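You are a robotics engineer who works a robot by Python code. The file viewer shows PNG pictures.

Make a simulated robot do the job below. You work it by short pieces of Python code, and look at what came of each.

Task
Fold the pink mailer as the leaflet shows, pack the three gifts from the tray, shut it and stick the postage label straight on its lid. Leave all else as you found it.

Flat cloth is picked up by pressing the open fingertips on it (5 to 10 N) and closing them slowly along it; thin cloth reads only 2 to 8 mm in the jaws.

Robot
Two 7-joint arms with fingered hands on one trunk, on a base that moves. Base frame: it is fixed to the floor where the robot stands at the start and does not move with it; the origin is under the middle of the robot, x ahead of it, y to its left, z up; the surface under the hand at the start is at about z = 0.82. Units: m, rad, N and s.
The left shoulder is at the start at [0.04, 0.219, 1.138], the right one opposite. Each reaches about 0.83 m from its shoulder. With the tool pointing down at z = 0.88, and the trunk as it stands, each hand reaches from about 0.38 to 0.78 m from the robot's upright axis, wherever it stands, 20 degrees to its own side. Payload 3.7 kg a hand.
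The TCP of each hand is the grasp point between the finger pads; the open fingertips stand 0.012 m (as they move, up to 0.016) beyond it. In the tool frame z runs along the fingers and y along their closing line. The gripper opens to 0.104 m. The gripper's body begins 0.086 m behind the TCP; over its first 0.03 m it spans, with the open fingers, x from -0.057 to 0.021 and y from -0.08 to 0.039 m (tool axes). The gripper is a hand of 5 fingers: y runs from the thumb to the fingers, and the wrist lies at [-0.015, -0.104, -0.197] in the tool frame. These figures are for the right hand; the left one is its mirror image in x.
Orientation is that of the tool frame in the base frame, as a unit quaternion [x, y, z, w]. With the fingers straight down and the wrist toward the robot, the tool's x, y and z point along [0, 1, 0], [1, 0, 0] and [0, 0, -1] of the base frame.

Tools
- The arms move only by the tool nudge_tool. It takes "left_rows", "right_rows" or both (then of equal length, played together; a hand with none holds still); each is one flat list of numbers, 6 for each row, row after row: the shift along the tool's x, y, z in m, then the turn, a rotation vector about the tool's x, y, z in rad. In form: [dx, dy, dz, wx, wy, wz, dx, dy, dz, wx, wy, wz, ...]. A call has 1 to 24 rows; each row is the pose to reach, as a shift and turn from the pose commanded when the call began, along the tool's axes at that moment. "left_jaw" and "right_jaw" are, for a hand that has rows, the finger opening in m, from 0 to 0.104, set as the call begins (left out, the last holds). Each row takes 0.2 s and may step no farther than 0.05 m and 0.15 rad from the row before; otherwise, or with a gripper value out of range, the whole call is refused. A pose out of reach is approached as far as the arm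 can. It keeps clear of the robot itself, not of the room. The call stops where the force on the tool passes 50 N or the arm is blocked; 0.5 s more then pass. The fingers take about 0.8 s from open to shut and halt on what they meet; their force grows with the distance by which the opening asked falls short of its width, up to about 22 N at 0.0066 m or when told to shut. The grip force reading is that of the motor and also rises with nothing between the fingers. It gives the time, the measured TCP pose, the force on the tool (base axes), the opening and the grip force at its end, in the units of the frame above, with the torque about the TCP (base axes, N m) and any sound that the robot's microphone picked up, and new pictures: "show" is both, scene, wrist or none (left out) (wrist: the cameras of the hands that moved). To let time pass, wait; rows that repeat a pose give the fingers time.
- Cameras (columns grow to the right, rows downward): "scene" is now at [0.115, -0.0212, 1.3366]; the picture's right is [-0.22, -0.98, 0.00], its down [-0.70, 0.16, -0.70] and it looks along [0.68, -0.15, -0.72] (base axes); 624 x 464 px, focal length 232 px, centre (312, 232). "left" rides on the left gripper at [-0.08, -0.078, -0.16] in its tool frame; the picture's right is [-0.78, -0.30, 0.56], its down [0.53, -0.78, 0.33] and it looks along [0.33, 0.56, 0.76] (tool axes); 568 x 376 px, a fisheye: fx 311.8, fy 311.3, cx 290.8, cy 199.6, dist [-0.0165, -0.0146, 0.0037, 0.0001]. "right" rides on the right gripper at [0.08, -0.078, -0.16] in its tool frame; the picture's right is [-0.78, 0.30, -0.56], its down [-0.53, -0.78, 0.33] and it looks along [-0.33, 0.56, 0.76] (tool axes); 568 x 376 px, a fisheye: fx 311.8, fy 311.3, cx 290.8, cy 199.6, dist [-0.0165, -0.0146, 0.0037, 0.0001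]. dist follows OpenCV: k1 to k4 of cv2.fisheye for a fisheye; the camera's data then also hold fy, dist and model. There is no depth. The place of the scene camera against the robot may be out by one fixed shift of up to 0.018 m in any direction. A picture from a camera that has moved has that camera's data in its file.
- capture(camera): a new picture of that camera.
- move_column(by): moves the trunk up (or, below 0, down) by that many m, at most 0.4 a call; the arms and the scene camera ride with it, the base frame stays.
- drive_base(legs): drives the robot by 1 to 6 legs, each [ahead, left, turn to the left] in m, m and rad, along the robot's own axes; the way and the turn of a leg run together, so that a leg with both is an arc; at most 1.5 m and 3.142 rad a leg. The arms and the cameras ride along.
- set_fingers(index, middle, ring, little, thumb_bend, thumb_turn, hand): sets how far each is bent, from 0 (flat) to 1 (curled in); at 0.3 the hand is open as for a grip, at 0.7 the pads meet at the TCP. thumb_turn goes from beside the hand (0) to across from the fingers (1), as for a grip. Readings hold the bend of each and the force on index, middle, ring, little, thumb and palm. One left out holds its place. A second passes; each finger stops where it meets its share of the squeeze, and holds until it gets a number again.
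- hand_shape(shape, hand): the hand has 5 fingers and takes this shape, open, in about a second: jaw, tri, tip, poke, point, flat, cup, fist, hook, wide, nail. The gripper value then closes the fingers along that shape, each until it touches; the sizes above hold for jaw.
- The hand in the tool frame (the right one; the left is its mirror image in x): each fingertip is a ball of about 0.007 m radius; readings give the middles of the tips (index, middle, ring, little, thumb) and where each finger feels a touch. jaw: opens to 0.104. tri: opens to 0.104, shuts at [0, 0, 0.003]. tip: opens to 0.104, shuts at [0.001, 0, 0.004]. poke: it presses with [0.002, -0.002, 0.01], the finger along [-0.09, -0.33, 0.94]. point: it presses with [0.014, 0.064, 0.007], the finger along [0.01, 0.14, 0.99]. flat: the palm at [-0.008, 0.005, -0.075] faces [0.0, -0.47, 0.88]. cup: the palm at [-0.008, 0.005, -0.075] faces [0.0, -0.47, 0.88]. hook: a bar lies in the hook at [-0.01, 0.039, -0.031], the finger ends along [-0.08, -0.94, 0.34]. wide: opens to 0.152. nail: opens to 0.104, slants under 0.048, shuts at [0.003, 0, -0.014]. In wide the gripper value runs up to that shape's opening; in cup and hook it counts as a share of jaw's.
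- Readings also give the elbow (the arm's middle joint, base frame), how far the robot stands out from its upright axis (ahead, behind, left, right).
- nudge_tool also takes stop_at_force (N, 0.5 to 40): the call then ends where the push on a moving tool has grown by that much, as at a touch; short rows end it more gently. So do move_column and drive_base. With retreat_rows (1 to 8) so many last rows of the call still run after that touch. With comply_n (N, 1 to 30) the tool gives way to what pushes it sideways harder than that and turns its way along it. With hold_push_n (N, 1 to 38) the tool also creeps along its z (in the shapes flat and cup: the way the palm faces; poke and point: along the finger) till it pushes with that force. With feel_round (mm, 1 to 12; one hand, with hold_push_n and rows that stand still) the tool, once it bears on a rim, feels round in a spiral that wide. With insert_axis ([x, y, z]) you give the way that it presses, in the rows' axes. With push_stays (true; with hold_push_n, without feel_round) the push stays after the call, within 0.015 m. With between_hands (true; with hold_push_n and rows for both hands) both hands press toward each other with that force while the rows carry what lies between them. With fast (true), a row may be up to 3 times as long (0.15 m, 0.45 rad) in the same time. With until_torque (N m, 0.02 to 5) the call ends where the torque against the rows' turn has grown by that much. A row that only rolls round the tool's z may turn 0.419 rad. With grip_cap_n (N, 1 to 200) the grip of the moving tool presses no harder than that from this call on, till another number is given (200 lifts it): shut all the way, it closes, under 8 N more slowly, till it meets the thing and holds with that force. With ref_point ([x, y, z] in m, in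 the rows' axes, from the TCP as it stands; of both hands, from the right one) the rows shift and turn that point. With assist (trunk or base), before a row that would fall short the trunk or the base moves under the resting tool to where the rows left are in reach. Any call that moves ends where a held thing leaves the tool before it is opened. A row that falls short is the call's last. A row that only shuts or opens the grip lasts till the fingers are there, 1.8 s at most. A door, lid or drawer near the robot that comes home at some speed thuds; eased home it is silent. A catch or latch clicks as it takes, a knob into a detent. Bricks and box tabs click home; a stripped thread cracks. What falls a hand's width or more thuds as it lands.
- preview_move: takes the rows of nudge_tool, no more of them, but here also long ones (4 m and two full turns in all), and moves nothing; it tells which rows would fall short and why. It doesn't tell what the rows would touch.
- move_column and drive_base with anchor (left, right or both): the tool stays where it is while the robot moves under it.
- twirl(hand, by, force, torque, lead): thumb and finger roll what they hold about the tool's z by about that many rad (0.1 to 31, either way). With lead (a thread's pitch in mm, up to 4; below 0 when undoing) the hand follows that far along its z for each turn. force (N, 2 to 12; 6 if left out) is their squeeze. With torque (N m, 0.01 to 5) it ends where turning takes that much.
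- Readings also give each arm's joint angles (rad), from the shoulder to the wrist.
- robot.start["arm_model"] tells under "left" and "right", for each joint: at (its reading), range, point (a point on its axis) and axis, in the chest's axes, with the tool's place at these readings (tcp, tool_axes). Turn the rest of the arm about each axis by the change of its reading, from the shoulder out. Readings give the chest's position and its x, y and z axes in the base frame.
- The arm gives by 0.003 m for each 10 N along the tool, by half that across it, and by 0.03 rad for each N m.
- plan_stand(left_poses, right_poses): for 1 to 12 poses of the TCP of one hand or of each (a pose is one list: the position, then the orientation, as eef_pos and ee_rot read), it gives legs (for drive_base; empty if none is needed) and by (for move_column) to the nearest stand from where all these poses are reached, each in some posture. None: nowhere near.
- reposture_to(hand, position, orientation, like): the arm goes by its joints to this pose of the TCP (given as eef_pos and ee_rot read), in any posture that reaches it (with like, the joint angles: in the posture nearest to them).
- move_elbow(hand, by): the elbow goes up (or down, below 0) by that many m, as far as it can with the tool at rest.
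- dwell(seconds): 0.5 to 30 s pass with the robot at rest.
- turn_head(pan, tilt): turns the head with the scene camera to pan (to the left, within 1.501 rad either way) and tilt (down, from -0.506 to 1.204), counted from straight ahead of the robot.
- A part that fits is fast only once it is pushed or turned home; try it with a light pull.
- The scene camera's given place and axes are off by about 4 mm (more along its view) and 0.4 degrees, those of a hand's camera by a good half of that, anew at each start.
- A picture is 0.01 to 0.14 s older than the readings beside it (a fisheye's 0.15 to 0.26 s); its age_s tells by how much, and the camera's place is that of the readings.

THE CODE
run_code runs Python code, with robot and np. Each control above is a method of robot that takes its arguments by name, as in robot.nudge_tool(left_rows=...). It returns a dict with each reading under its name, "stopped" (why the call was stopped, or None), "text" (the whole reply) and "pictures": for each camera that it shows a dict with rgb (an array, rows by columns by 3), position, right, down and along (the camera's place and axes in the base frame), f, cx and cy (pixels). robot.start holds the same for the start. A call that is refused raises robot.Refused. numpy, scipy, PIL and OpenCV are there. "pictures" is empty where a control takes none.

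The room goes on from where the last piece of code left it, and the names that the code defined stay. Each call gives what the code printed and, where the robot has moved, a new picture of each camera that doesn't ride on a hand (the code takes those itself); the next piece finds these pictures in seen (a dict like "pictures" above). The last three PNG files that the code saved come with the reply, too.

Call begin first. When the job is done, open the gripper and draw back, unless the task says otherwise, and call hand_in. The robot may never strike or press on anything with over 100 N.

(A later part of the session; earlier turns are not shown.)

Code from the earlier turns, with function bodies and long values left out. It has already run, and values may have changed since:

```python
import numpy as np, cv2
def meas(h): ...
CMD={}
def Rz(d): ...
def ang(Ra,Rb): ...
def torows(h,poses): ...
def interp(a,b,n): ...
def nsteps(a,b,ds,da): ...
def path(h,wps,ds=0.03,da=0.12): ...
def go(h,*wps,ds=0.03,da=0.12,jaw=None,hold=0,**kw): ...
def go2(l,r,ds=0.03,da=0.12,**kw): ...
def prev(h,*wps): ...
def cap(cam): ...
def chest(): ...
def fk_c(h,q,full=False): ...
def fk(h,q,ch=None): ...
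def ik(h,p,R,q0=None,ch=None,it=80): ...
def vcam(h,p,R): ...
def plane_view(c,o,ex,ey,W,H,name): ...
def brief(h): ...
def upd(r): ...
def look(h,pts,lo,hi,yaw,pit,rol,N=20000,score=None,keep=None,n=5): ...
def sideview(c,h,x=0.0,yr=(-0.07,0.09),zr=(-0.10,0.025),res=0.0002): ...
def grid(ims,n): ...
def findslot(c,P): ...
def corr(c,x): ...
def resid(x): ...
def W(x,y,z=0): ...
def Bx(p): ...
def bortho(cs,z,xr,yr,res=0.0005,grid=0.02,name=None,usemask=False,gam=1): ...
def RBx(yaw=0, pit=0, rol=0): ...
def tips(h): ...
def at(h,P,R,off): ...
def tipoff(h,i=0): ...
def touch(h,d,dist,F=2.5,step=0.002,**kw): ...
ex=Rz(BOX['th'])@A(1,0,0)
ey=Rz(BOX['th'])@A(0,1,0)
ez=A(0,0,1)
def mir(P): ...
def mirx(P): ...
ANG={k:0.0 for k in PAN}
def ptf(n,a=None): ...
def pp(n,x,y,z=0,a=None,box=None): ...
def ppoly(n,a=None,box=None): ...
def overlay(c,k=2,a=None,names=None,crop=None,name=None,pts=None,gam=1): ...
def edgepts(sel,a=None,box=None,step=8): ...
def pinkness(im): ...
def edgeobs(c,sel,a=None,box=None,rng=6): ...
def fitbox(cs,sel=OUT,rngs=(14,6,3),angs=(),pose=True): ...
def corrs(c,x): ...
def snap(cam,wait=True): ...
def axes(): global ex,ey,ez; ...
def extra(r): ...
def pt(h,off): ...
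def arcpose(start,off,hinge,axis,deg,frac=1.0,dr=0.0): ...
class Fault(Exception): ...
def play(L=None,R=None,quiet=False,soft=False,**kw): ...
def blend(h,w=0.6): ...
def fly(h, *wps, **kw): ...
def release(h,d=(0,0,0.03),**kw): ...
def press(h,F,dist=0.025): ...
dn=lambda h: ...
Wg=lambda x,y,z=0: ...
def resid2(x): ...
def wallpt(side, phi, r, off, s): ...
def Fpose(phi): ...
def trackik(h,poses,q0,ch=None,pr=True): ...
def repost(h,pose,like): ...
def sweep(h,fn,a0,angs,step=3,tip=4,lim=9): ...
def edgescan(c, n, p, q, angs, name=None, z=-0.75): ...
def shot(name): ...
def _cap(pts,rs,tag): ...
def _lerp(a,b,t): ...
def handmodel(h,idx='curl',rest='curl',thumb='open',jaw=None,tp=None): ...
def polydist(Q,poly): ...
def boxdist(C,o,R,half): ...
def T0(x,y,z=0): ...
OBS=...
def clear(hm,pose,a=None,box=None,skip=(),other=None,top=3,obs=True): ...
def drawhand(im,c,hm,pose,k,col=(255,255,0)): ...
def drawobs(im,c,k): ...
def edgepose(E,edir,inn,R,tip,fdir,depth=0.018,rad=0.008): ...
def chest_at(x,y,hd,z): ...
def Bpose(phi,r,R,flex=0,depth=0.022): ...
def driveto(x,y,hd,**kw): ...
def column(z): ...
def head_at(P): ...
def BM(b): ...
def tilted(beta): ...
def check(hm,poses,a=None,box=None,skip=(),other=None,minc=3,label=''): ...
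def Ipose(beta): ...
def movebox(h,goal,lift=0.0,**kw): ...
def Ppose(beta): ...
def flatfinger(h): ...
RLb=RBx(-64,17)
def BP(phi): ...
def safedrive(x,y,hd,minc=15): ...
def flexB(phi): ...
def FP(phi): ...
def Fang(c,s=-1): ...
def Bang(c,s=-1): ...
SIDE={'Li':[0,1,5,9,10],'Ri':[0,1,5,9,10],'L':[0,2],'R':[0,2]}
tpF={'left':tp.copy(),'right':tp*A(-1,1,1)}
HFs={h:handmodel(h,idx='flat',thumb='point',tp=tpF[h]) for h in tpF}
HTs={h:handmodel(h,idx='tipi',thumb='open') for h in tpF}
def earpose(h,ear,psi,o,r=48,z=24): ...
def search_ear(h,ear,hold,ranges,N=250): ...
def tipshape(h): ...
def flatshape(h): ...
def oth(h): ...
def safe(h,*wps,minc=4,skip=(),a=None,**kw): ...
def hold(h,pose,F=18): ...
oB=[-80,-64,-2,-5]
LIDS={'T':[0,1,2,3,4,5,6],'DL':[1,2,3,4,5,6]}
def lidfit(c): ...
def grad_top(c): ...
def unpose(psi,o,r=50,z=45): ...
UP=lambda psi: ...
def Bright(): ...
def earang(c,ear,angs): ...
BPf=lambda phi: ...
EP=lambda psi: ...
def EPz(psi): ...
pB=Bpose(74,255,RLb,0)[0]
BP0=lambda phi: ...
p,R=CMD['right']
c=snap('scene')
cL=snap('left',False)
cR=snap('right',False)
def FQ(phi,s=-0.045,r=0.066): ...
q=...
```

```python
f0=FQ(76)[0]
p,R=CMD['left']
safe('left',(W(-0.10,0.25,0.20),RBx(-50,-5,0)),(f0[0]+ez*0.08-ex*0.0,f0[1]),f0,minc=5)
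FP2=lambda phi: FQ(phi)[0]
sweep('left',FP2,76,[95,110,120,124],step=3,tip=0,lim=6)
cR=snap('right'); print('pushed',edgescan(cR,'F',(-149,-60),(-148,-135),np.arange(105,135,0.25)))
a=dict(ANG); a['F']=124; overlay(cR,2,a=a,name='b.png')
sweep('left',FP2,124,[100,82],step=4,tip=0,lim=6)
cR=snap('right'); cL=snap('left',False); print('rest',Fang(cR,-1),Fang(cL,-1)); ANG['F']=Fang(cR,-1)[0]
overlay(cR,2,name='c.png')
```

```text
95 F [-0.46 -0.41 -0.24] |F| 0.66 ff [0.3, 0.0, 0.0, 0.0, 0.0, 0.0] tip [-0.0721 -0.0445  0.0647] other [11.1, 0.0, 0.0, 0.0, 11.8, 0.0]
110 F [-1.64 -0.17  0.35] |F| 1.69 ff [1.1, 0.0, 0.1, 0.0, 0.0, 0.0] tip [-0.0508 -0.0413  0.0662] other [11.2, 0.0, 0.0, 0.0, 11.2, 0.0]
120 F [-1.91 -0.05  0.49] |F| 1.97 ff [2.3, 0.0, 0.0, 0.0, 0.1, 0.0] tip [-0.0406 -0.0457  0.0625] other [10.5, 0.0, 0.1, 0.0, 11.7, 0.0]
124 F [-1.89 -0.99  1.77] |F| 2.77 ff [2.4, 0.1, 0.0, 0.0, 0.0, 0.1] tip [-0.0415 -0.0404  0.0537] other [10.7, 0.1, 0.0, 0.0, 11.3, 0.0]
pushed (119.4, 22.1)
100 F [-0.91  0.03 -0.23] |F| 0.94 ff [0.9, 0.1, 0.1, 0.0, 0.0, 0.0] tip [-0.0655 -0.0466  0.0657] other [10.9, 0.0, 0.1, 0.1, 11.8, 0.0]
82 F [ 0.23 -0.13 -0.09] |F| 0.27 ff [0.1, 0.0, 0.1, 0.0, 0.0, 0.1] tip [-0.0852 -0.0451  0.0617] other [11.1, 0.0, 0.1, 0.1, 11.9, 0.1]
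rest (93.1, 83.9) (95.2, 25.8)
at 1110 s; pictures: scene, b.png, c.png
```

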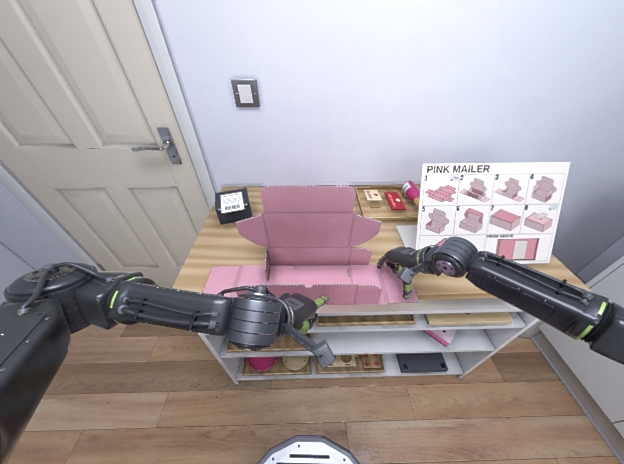

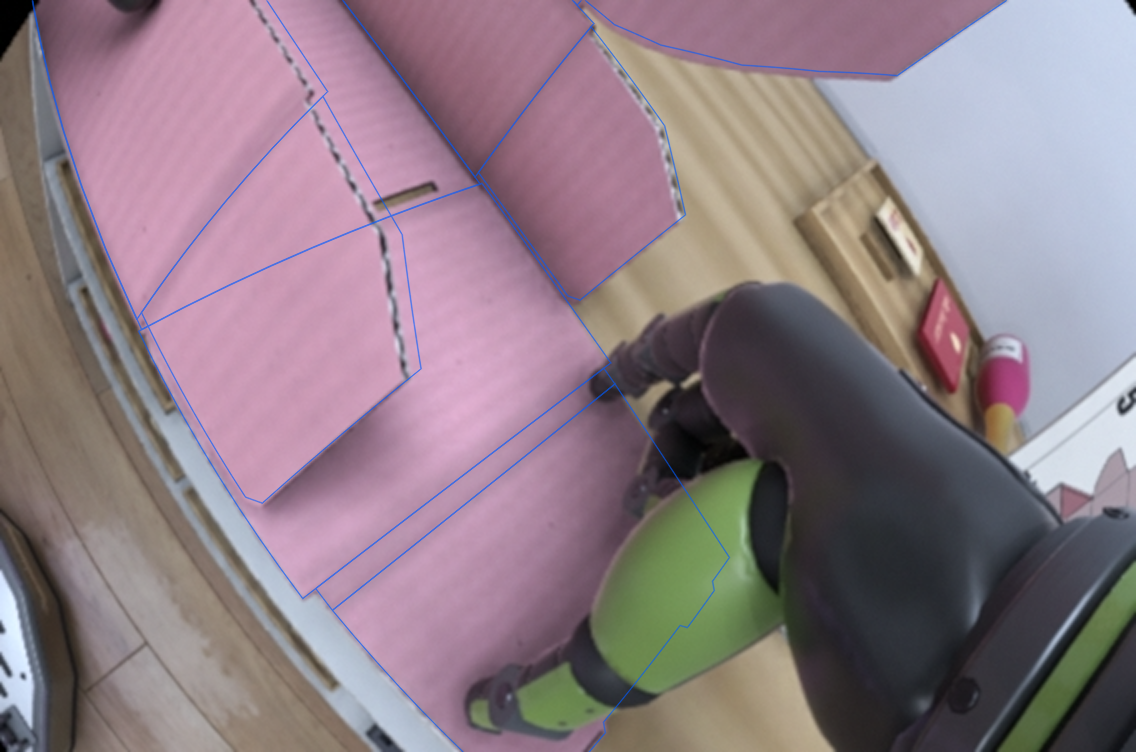

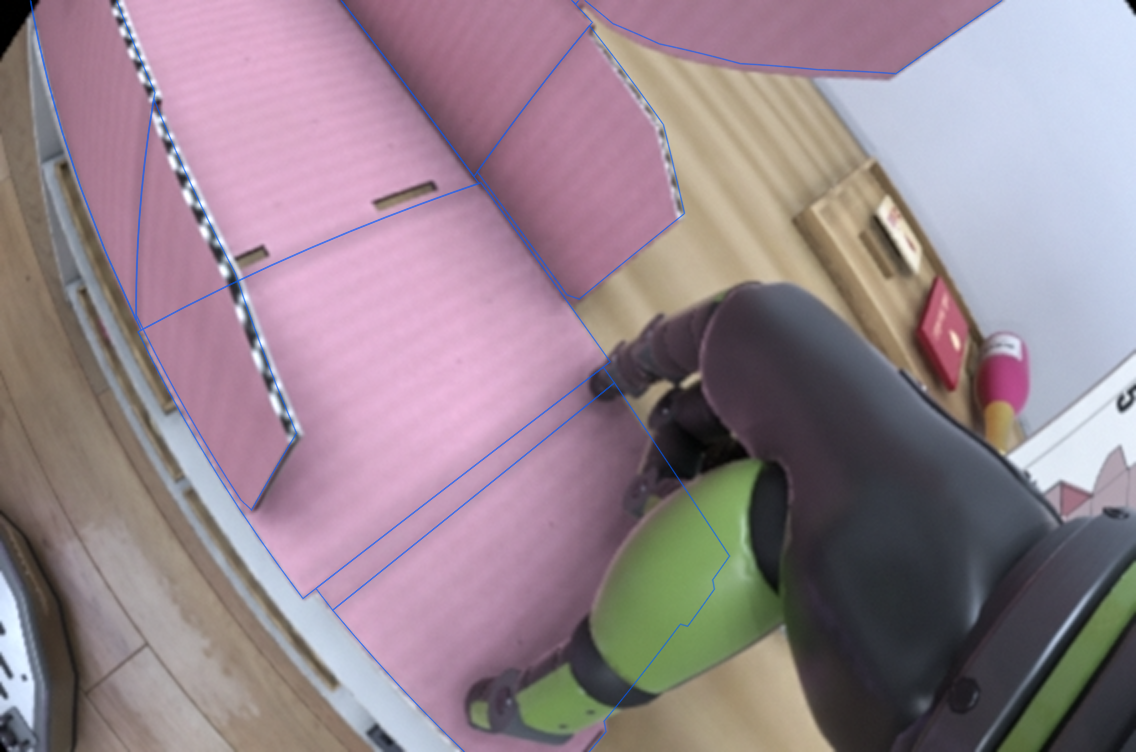

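```python
sweep('left',FP2,82,[115,128.5],step=3,tip=0,lim=6)
cR=snap('right'); print('pushed',edgescan(cR,'F',(-149,-60),(-148,-135),np.arange(105,135,0.25)))
sweep('left',FP2,128.5,[84],step=4,tip=0,lim=6)
cR=snap('right'); cL=snap('left',False); print('rest',Fang(cR,-1),Fang(cL,-1)); ANG['F']=Fang(cR,-1)[0]
oF=[-45,-93,-3,8]
a0=dict(ANG); ANG['F']=93
q=None
for psi in (-12,30,60,95,128):
    pose,a=earpose('left','FL',psi,oF,z=24); q,e=ik('left',*pose,q); print(psi,clear(HFs['left'],pose,a,skip=[('i2','FL')],other=oth('left')),round(e,4),np.round(q,2))
ANG.update(a0)
overlay(cL,2,name='c.png')
```

```text
115 F [-1.09  0.03  0.44] |F| 1.18 ff [1.2, 0.0, 0.0, 0.0, 0.0, 0.0] tip [-0.0495 -0.0426  0.0608] other [10.9, 0.0, 0.0, 0.0, 12.4, 0.1]
128.5 F [-2.52  0.18  0.98] |F| 2.71 ff [2.3, 0.0, 0.1, 0.0, 0.0, 0.0] tip [-0.0353 -0.0526  0.06  ] other [10.8, 0.1, 0.0, 0.0, 12.3, 0.1]
pushed (133.9, 7.9)
84 F [-0.16  0.17  0.24] |F| 0.33 ff [0.1, 0.0, 0.0, 0.0, 0.0, 0.1] tip [-0.0838 -0.0452  0.0625] other [11.6, 0.0, 0.0, 0.1, 12.3, 0.1]
rest (97.6, 86.8) (95.0, 21.7)
-12 [(17.9, 'i1', 'FL'), (22.5, 'i2', 'L'), (40.5, 'i2', 'F')] 0.0 [ 1.25  1.33 -1.8   2.25  0.76 -0.69  0.44]
30 [(10.1, 'i1', 'FL'), (15.8, 'i2', 'L'), (18.4, 'i2', 'table')] 0.0001 [ 1.38  1.24 -1.86  2.    1.24 -0.57 -0.14]
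60 [(11.0, 'i1', 'FL'), (14.7, 'i2', 'L'), (16.7, 'i2', 'table')] 0.0 [ 1.42  1.12 -1.87  1.79  1.66 -0.59 -0.66]
95 [(10.7, 'i1', 'FL'), (13.6, 'i2', 'BL'), (14.1, 'i2', 'L')] 0.0 [ 1.38  0.96 -1.79  1.57  1.93 -0.73 -1.08]
128 [(8.9, 'i1', 'FL'), (14.4, 'i2', 'base'), (15.8, 'i1', 'BL')] 0.0001 [ 1.36  0.83 -1.74  1.42  2.03 -0.86 -1.31]
at 1123 s; pictures: scene, c.png
```

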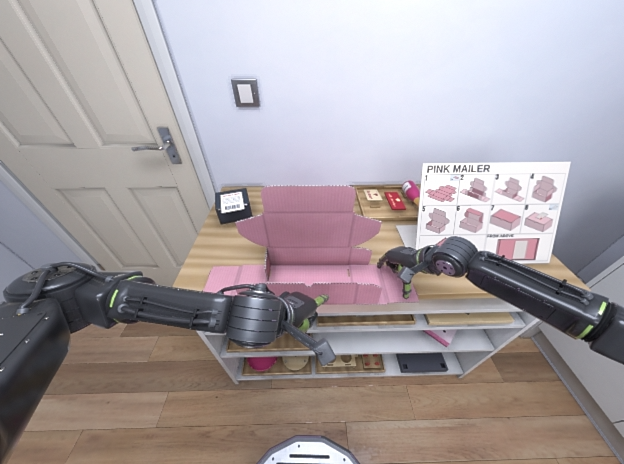

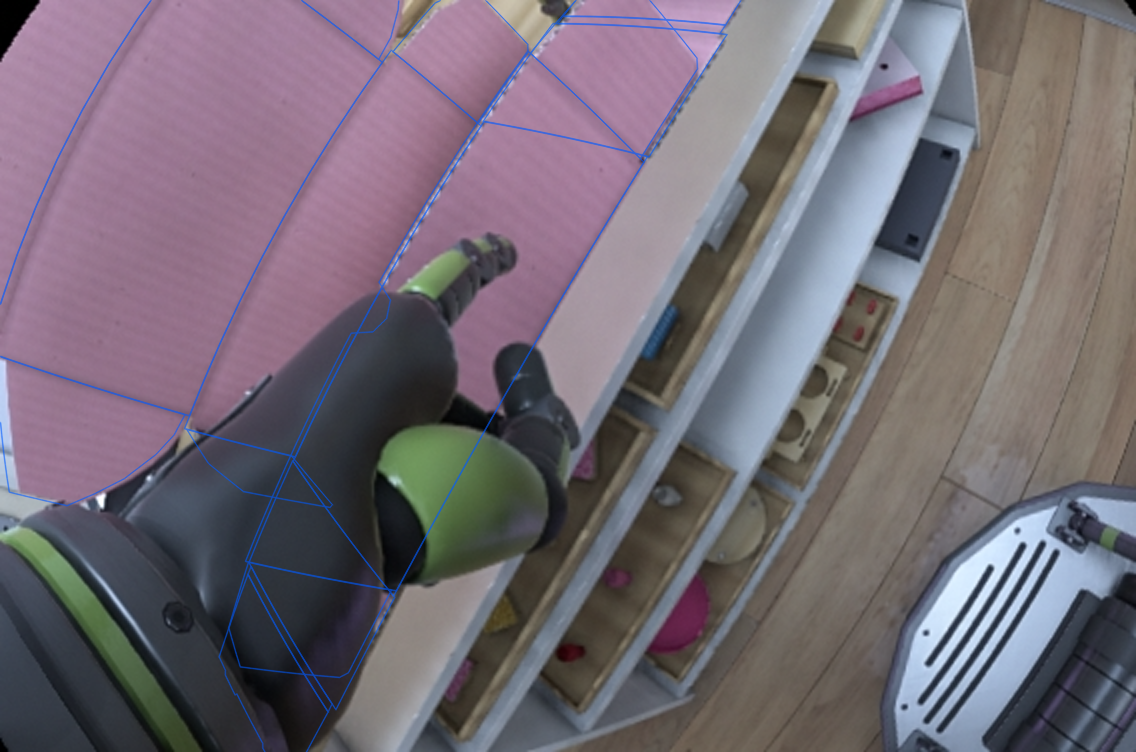

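```python
e0=earpose('left','FL',-14,oF,z=24)[0]
p,R=CMD['left']
safe('left',(p-ex*0.015+ez*0.04,R),(e0[0]-ex*0.02+ez*0.06,e0[1]),minc=6)
release('right',(0,0,0.035))
p,R=CMD['right']
safe('right',(W(-0.01,-0.25,0.10),RBx(30)),(W(-0.04,-0.238,0.14),RBx(40)),minc=6)
holdR=(W(-0.010,-0.012,0.009),RBx(80))
print(clear(HTs['right'],holdR,top=5))
hold('right',holdR,18)
c=snap('scene'); cL=snap('left',False); cR=snap('right',False)
fitbox([c,cL,cR],sel={**SIDE,**LIDS},angs=('B',),rngs=(8,4,3)); axes(); print(Fang(cL,1),Fang(cR,1))
overlay(c,2,name='a.png');overlay(cL,2,name='b.png'); overlay(cR,2,name='c.png')
```

```text
!! far from aim R p=[ 0.4155 -0.4632  0.852 ] err=[ -2.5  -0.5 -13.6] ang=0.012 F=[-0.8, 0.1, -0.4] T=[0.02, -0.03, -0.01] open=0.0948 ff=[0.1, 0.0, 0.1, 0.1, 0.1, 0.0]
[(-1.2, 't3', 'base'), (0.8, 't3', 'table'), (19.1, 't0', 'F'), (22.0, 'palm0', 'lid'), (23.7, 'l0', 'B')]
R p=[ 0.3928 -0.2376  0.8321] err=[ 0.8 -0.4 11. ] ang=0.002 F=[1.1, -0.1, 0.9] T=[-0.06, 0.0, 0.01] open=0.0988 ff=[0.1, 0.0, 0.0, 0.0, 0.8, 0.1]
  >> ['right: [-, -, -, -, [0.0, -0.0583, 0.0083]]', 'stopped in row 9 (right hand): FORCEhe tool got']
R p=[ 0.3938 -0.235   0.8293] err=[ 1.   2.6 -2.8] ang=0.012 F=[-1.0, 1.1, 18.7] T=[-0.06, 0.04, -0.01] open=0.0968 ff=[8.5, 0.0, 0.0, 0.1, 10.2, 0.1] meanF=[-1.17, -0.02, 15.08]
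  >> ['right: [[0.0022, 0.06, 0.0081], -, -, -, [0.0003, -0.0628, 0.0064]]']
box [ 0.4028 -0.226   0.822 ] 1.35 {'B': np.float64(92.2)} n [70, 7, 20] med res 0.5
(95.5, 15.9) (95.7, 27.8)
at 1143 s; pictures: scene, a.png, b.png, c.png
```

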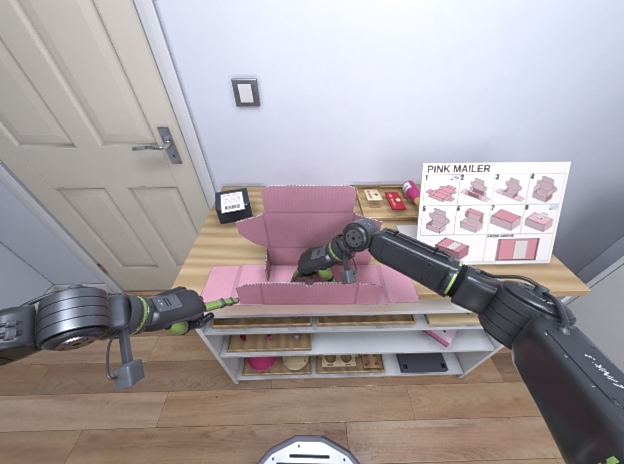

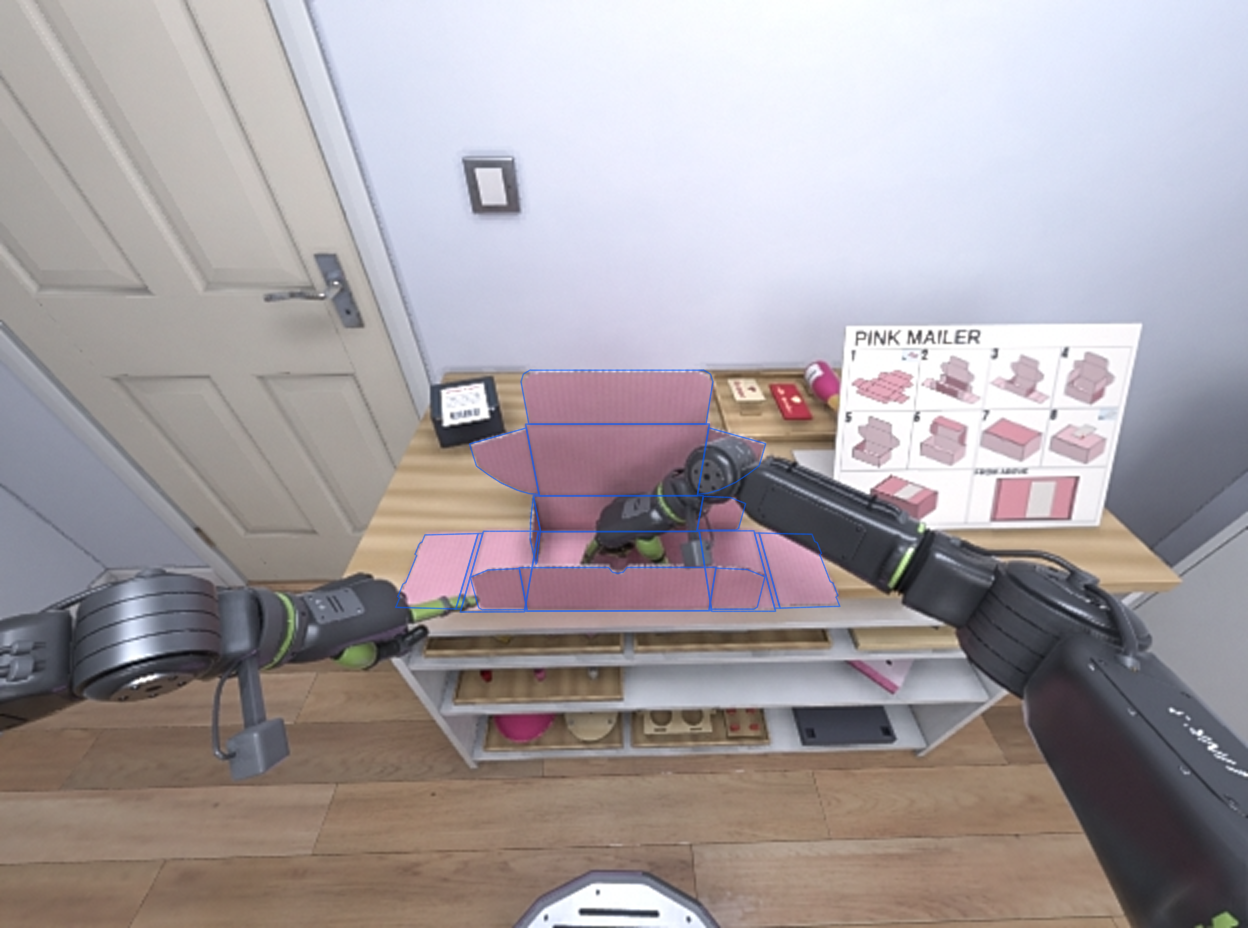

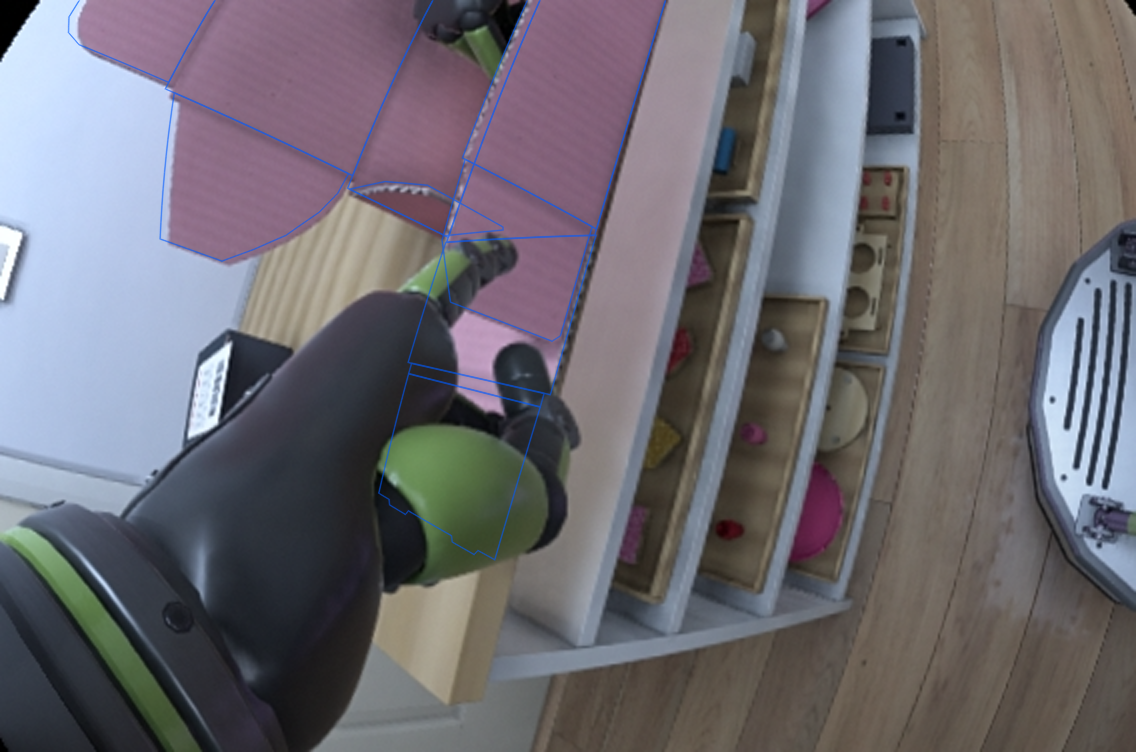

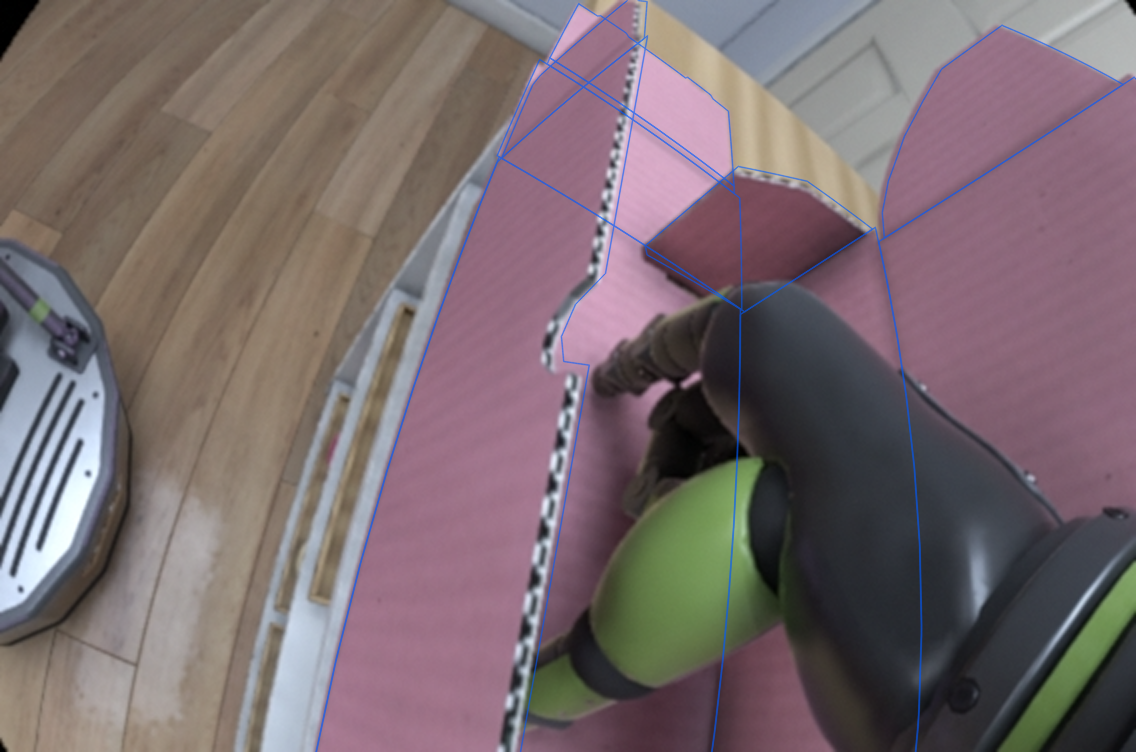

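```python
ANG['F']=96
e0=earpose('left','FL',-14,oF,z=24)[0]
safe('left',e0,minc=3,ds=0.015)
def EF(psi):
    f=ANG['F']; ANG['F']=np.interp(psi,[20,70],[96,92]); r=earpose('left','FL',psi,oF,z=22)[0]; ANG['F']=f; return r
sweep('left',EF,-14,[15,35,60,90,110,127],step=4,tip=0,lim=5)
cL=snap('left'); a=dict(ANG); a['F']=90; a['FL']=127; overlay(cL,2,a=a,name='a.png')
sweep('left',EF,127,[84],step=5,tip=0,lim=4)
p,R=CMD['left']; go('left',(p+ey*0.03+ez*0.01,R),quiet=True)
c=snap('scene'); lidfit(c); cL=snap('left',False); cR=snap('right',False); ANG['FL']=92
ANG['F']=edgescan(cR,'F',(-149,20),(-149,115),np.arange(70,110,0.25))[0]; print(ANG['F'])
overlay(cL,2,name='b.png'); overlay(cR,2,name='c.png')
```

```text
15 F [-0.8  -0.13 -0.12] |F| 0.82 ff [0.8, 0.1, 0.1, 0.1, 0.0, 0.1] tip [-0.0618  0.1686  0.0206] other [9.8, 0.0, 0.1, 0.0, 9.4, 0.1]
35 F [-2.05  0.98 -0.6 ] |F| 2.35 ff [1.5, 0.0, 0.1, 0.0, 0.0, 0.0] tip [-0.0424  0.1651  0.021 ] other [8.9, 0.0, 0.0, 0.0, 9.9, 0.0]
60 F [-1.12  1.43 -0.61] |F| 1.91 ff [1.2, 0.0, 0.0, 0.1, 0.0, 0.0] tip [-0.028   0.1481  0.0223] other [9.0, 0.0, 0.0, 0.1, 9.5, 0.0]
90 F [ 0.46  1.18 -0.27] |F| 1.29 ff [1.1, 0.1, 0.1, 0.0, 0.1, 0.1] tip [-0.0198  0.1247  0.0218] other [8.4, 0.0, 0.1, 0.0, 10.3, 0.1]
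110 F [ 0.67  0.91 -0.39] |F| 1.2 ff [1.1, 0.0, 0.0, 0.1, 0.0, 0.0] tip [-0.0241  0.1123  0.0177] other [8.9, 0.1, 0.0, 0.1, 9.8, 0.0]
127 F [ 0.81  0.7  -0.01] |F| 1.07 ff [1.4, 0.1, 0.1, 0.0, 0.1, 0.0] tip [-0.0279  0.0974  0.0192] other [9.0, 0.0, 0.0, 0.0, 9.9, 0.0]
84 F [-0.08  0.07 -0.12] |F| 0.16 ff [0.0, 0.0, 0.1, 0.0, 0.1, 0.1] tip [-0.0189  0.1354  0.0182] other [9.3, 0.0, 0.0, 0.0, 9.7, 0.0]
box [ 0.4028 -0.226   0.822 ] 1.34 {'B': np.float64(91.6)} n [32] med res 0.25
88.0
at 1170 s; pictures: scene, a.png, b.png, c.png
```

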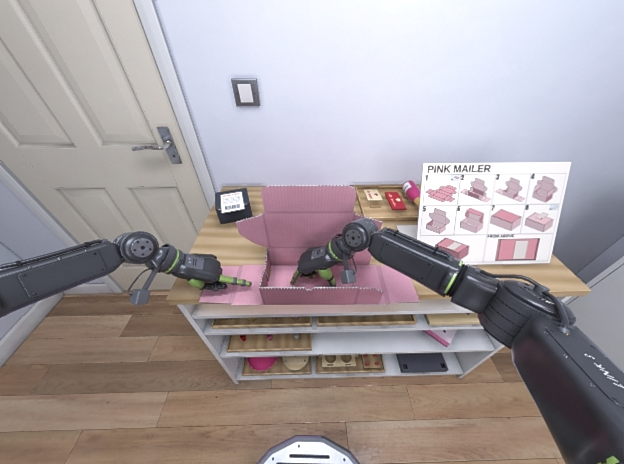

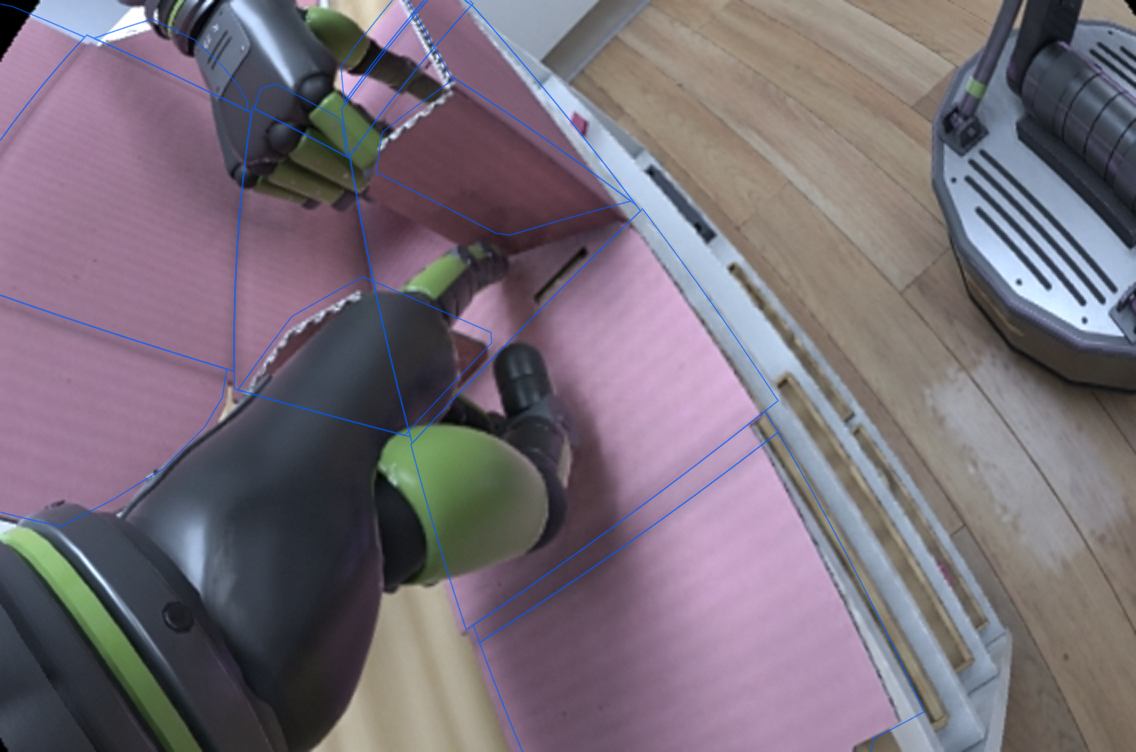

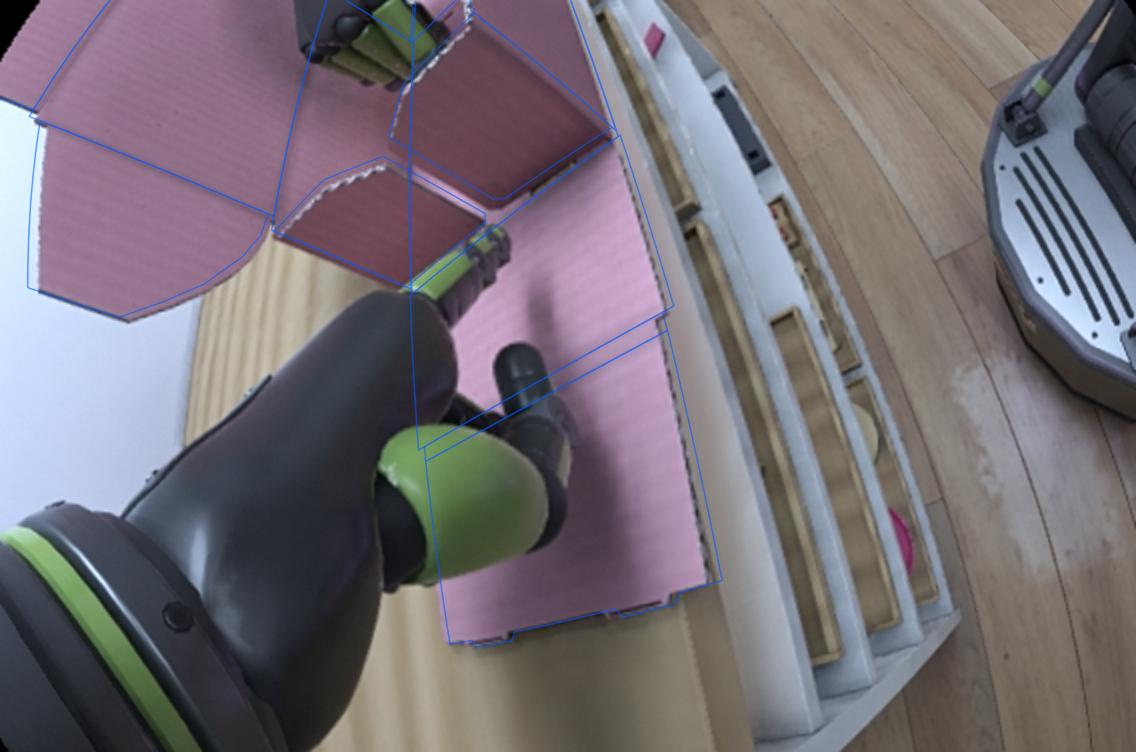

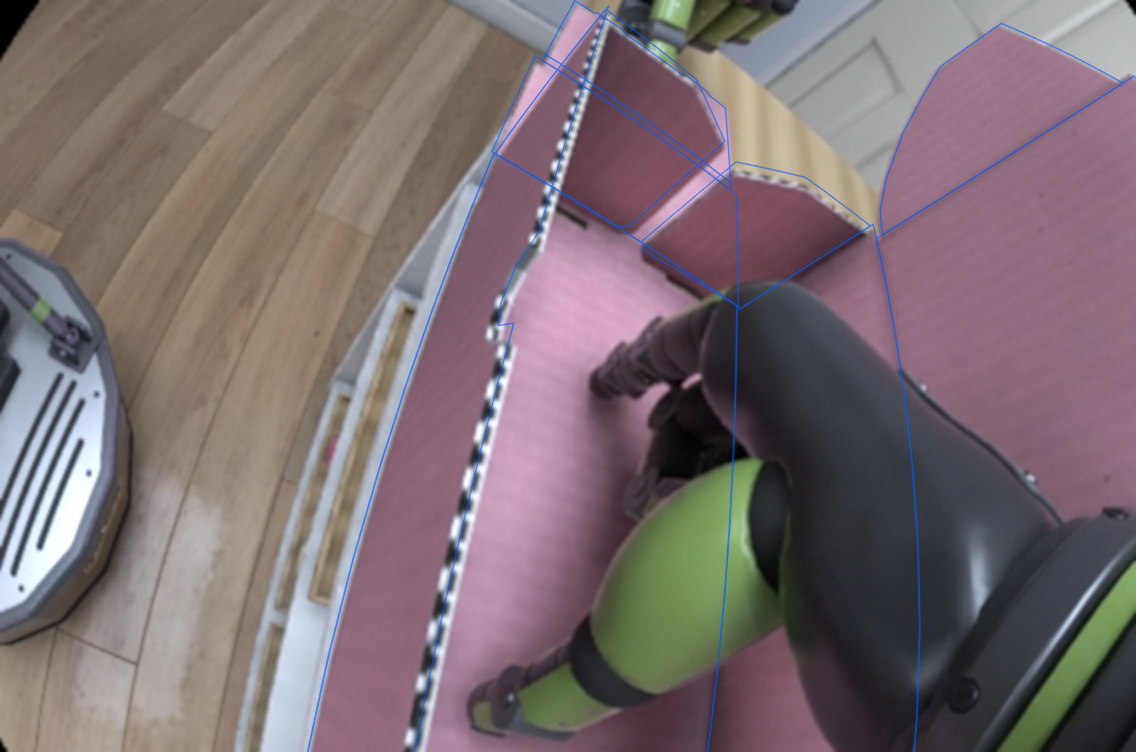

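```python
ANG['FL']=91; ANG['BL']=91
p,R=CMD['left']
safe('left',(p+ey*0.03+ez*0.06,R),(W(-0.05,0.22,0.17),RBx(-70)),minc=6)
release('right',(0,0,0.035))
p,R=CMD['right']
safe('right',(p+ez*0.10-ex*0.01,R),(W(-0.07,-0.26,0.16),RBx(70)),minc=3)
tipshape('left'); flatshape('right')
c=snap('scene'); cL=snap('left',False); cR=snap('right',False)
fitbox([c,cL,cR],sel={**SIDE,**LIDS},angs=('B',),rngs=(8,4,3)); axes()
holdL=(W(-0.012,0.012,0.009),RBx(-80))
print(clear(HTs['left'],holdL,top=5), ik('left',*holdL))
for ear,o,z in(('BR',oB,21),('FR',oF,22)):
    q=None
    for psi in (-14,30,60,95,128):
        pose,a=earpose('right',ear,psi,o,z=z); q,e=ik('right',*pose,q); print(ear,psi,clear(HFs['right'],pose,a,skip=[('i2',ear)],other=(HTs['left'],holdL)),round(e,4),np.round(q,2),fk('right',q)[2][5])
overlay(c,2,name='a.png');overlay(cL,2,name='b.png'); overlay(cR,2,name='c.png')
```

```text
!! far from aim R p=[ 0.3915 -0.2387  0.8543] err=[ -3.5  -2.9 -12.3] ang=0.009 F=[-0.3, 0.4, -0.4] T=[-0.01, 0.0, -0.01] open=0.0943 ff=[0.1, 0.0, 0.1, 0.1, 0.0, 0.0]
right [ 0.0127  0.0958 -0.0248] [ 0.0106  0.0361 -0.0339]
box [ 0.4057 -0.2267  0.822 ] 1.2 {'B': np.float64(93.1)} n [78, 52, 41] med res 0.39
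[(-1.2, 't3', 'base'), (0.8, 't3', 'table'), (22.7, 'palm0', 'lid'), (24.6, 'l0', 'B'), (29.3, 'wrist0', 'DL')] (array([ 1.3268,  0.4679, -1.6782,  1.4018,  1.7431, -0.7494, -0.5956]), np.float64(1.0108754185368706e-05))
BR -14 [(1.5, 'wrist0', 'leaflet'), (12.1, 'i1', 'BR'), (16.8, 'i2', 'table')] 0.0039 [ 1.3   0.25 -1.12  0.07  1.79 -1.46 -1.7 ] [ 0.5052 -0.5803  1.0238]
BR 30 [(5.5, 'i1', 'BR'), (12.8, 'i2', 'R'), (14.8, 'i2', 'table')] 0.0326 [ 1.27  0.28 -1.15  0.07  1.84 -1.49 -1.66] [ 0.4958 -0.6005  1.0079]
BR 60 [(9.1, 'i1', 'BR'), (11.7, 'i2', 'R'), (13.7, 'i2', 'table')] 0.0608 [ 1.25  0.27 -1.21  0.07  1.91 -1.48 -1.6 ] [ 0.4939 -0.5947  0.9968]
BR 95 [(10.9, 'i1', 'BR'), (11.0, 'i2', 'R'), (11.1, 'i2', 'base')] 0.0862 [ 1.24  0.23 -1.3   0.07  2.   -1.45 -1.51] [ 0.4965 -0.5707  0.9873]
BR 128 [(9.9, 'i1', 'BR'), (11.3, 'i2', 'base'), (13.3, 'i2', 'table')] 0.0968 [ 1.24  0.18 -1.39  0.07  2.08 -1.39 -1.42] [ 0.5017 -0.5384  0.9854]
FR -14 [(18.4, 'i1', 'FR'), (21.8, 'i2', 'R'), (40.5, 'i2', 'F')] 0.0 [ 0.77  1.28 -1.24  2.2   0.87 -0.78  0.21] [ 0.1915 -0.5325  1.0282]
FR 30 [(9.1, 'i1', 'FR'), (15.3, 'i2', 'R'), (19.1, 'i2', 'table')] 0.0 [ 0.91  1.19 -1.27  1.95  1.28 -0.75 -0.33] [ 0.2587 -0.5565  1.0294]
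FR 60 [(10.4, 'i1', 'FR'), (16.0, 'i2', 'R'), (18.0, 'i2', 'table')] 0.0 [ 0.98  1.06 -1.27  1.73  1.53 -0.84 -0.73] [ 0.3138 -0.5583  1.0301]
FR 95 [(10.5, 'i1', 'FR'), (16.4, 'i2', 'R'), (16.4, 'i2', 'base')] 0.0 [ 1.04  0.89 -1.26  1.51  1.69 -0.99 -1.07] [ 0.3682 -0.5411  1.0305]
FR 128 [(9.1, 'i1', 'FR'), (16.2, 'i2', 'base'), (18.2, 'i2', 'table')] 0.0 [ 1.08  0.76 -1.26  1.36  1.75 -1.11 -1.28] [ 0.4007 -0.5144  1.0304]
at 1188 s; pictures: scene, a.png, b.png, c.png
```

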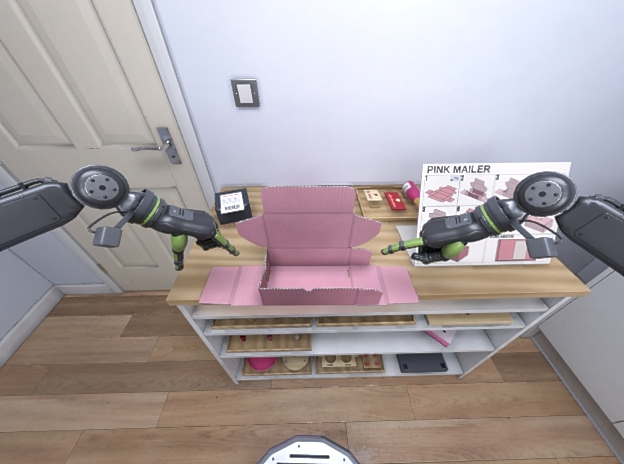

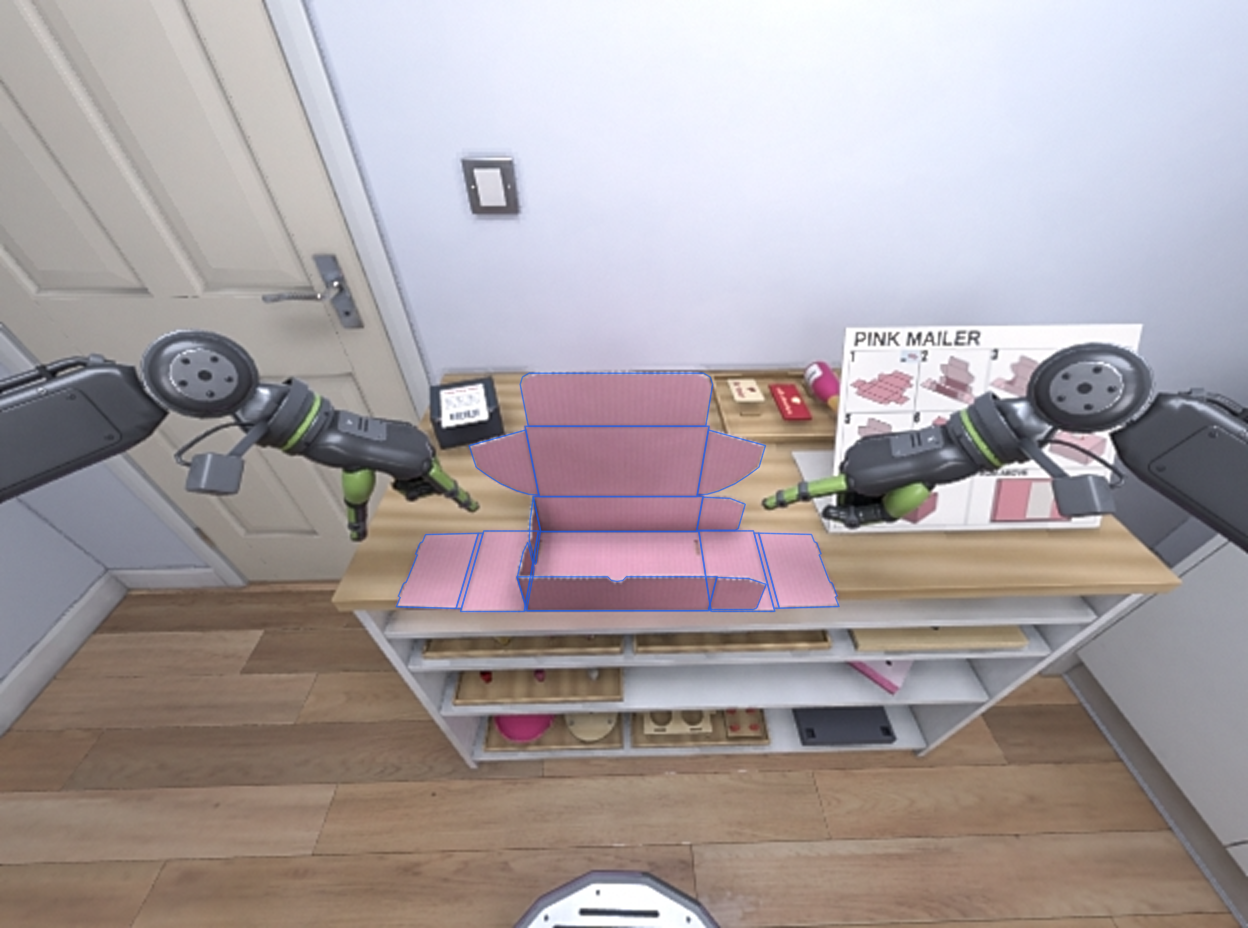

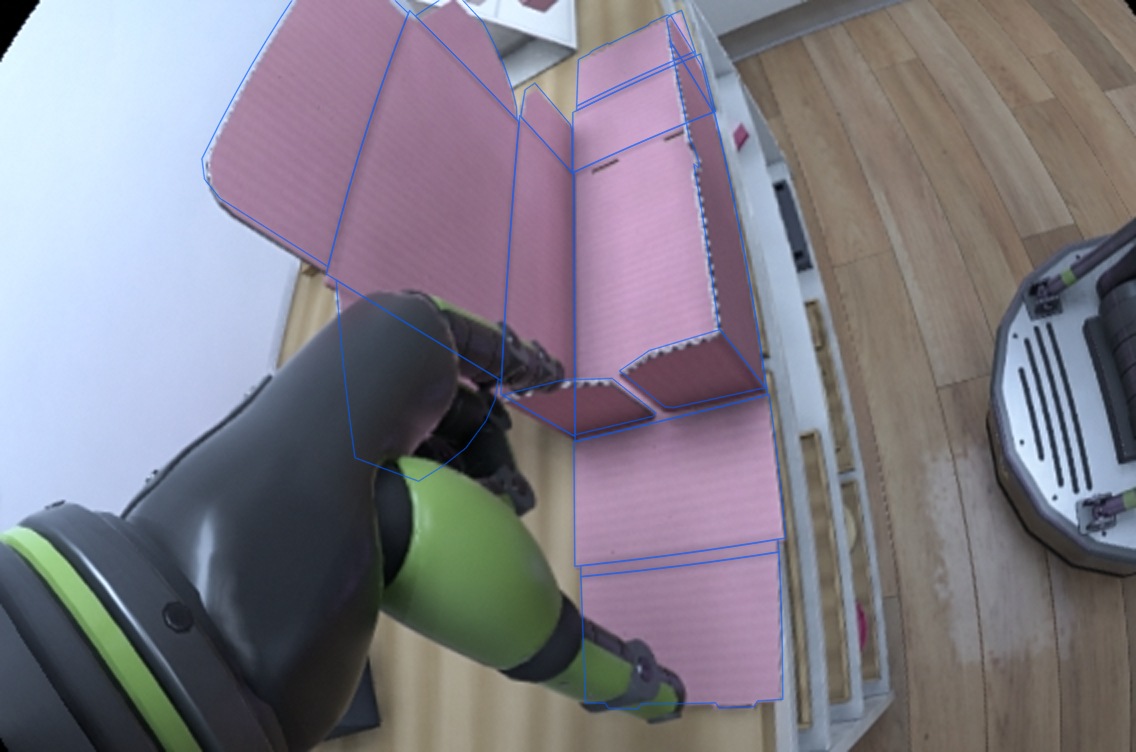

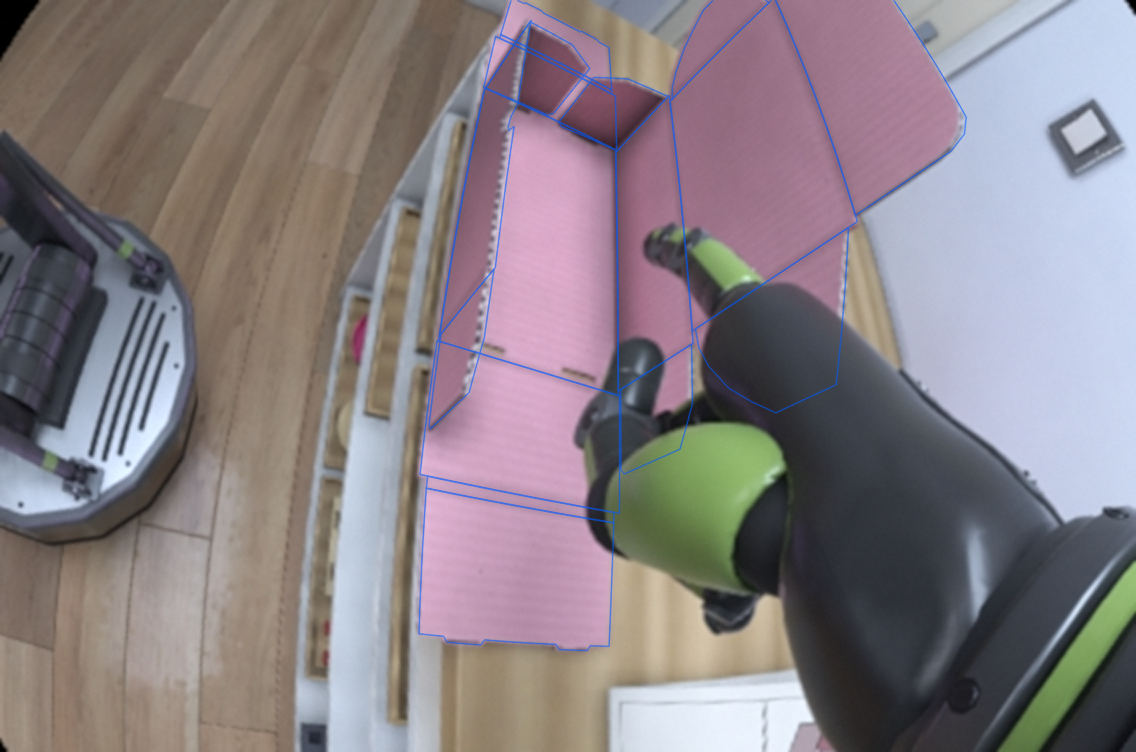

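```python
def obsclear(hm,pose,names=('leaflet','stand','tray','disp','wall')):
    C,r,tag=hm; Cw=pose[0]+C@pose[1].T
    return min((round(float((boxdist(Cw,*OBS[n])-r).min())*1000,1),n) for n in names)
rng=np.random.default_rng(0); out=[]
for i in range(500):
    o=[rng.uniform(-85,-55),rng.uniform(-70,-55),rng.uniform(-25,5),rng.uniform(-20,20)]; m=99
    for psi in (-10,128,30,60,95):
        pose,a=earpose('right','BR',psi,o,r=50,z=21); w=clear(HFs['right'],pose,a,skip=[('i2','BR'),('i1','BR'),('i2','R'),('i2','base'),('i2','table')],other=(HTs['left'],holdL),top=1)[0]; w2=clear(HFs['right'],pose,a,skip=[('i2','BR')],top=1,obs=False)[0]
        m=min(m,w[0],w2[0]+10,obsclear(HFs['right'],pose)[0]-12)
        if m<0: break
    out.append((m,o))
out.sort(key=lambda x:-x[0])
for m,o in out[:6]:
    es=[]
    for psi in (-10,60,125): q,e=ik('right',*earpose('right','BR',psi,o,r=50,z=21)[0]); es.append((round(e,4),round(q[3],2)))
    pose,a=earpose('right','BR',-10,o,r=50,z=21)
    print(round(m,1),np.round(o),es,obsclear(HFs['right'],pose),clear(HFs['right'],pose,a,skip=[('i2','BR')]))
```

```text
13.1 [-67. -57. -22. -18.] [(np.float64(0.0002), np.float64(0.3)), (np.float64(0.0), np.float64(1.1)), (np.float64(0.0), np.float64(1.27))] (25.5, 'leaflet') [(9.8, 'i1', 'BR'), (16.6, 'i2', 'table'), (19.3, 'i2', 'R')]
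12.6 [-81. -61. -17.  -5.] [(np.float64(0.0001), np.float64(0.44)), (np.float64(0.0001), np.float64(1.22)), (np.float64(0.0), np.float64(1.45))] (24.6, 'leaflet') [(10.0, 'i1', 'BR'), (16.6, 'i2', 'table'), (19.3, 'i2', 'R')]
12.6 [-83. -59. -22.  -4.] [(np.float64(0.0001), np.float64(0.43)), (np.float64(0.0002), np.float64(1.22)), (np.float64(0.0), np.float64(1.44))] (34.9, 'leaflet') [(10.4, 'i1', 'BR'), (16.6, 'i2', 'table'), (19.3, 'i2', 'R')]
12.5 [-77. -58. -15.  -6.] [(np.float64(0.0), np.float64(0.55)), (np.float64(0.0001), np.float64(1.25)), (np.float64(0.0), np.float64(1.47))] (25.6, 'leaflet') [(9.5, 'i1', 'BR'), (16.6, 'i2', 'table'), (19.3, 'i2', 'R')]
12.5 [-84. -55. -16.  -2.] [(np.float64(0.0001), np.float64(0.47)), (np.float64(0.0001), np.float64(1.29)), (np.float64(0.0), np.float64(1.56))] (24.5, 'leaflet') [(10.1, 'i1', 'BR'), (16.6, 'i2', 'table'), (19.3, 'i2', 'R')]
12.3 [-70. -58. -20. -13.] [(np.float64(0.0001), np.float64(0.5)), (np.float64(0.0002), np.float64(1.18)), (np.float64(0.0), np.float64(1.36))] (26.5, 'leaflet') [(9.6, 'i1', 'BR'), (16.6, 'i2', 'table'), (19.3, 'i2', 'R')]
at 1188 s; pictures: none, as the robot has not moved
```

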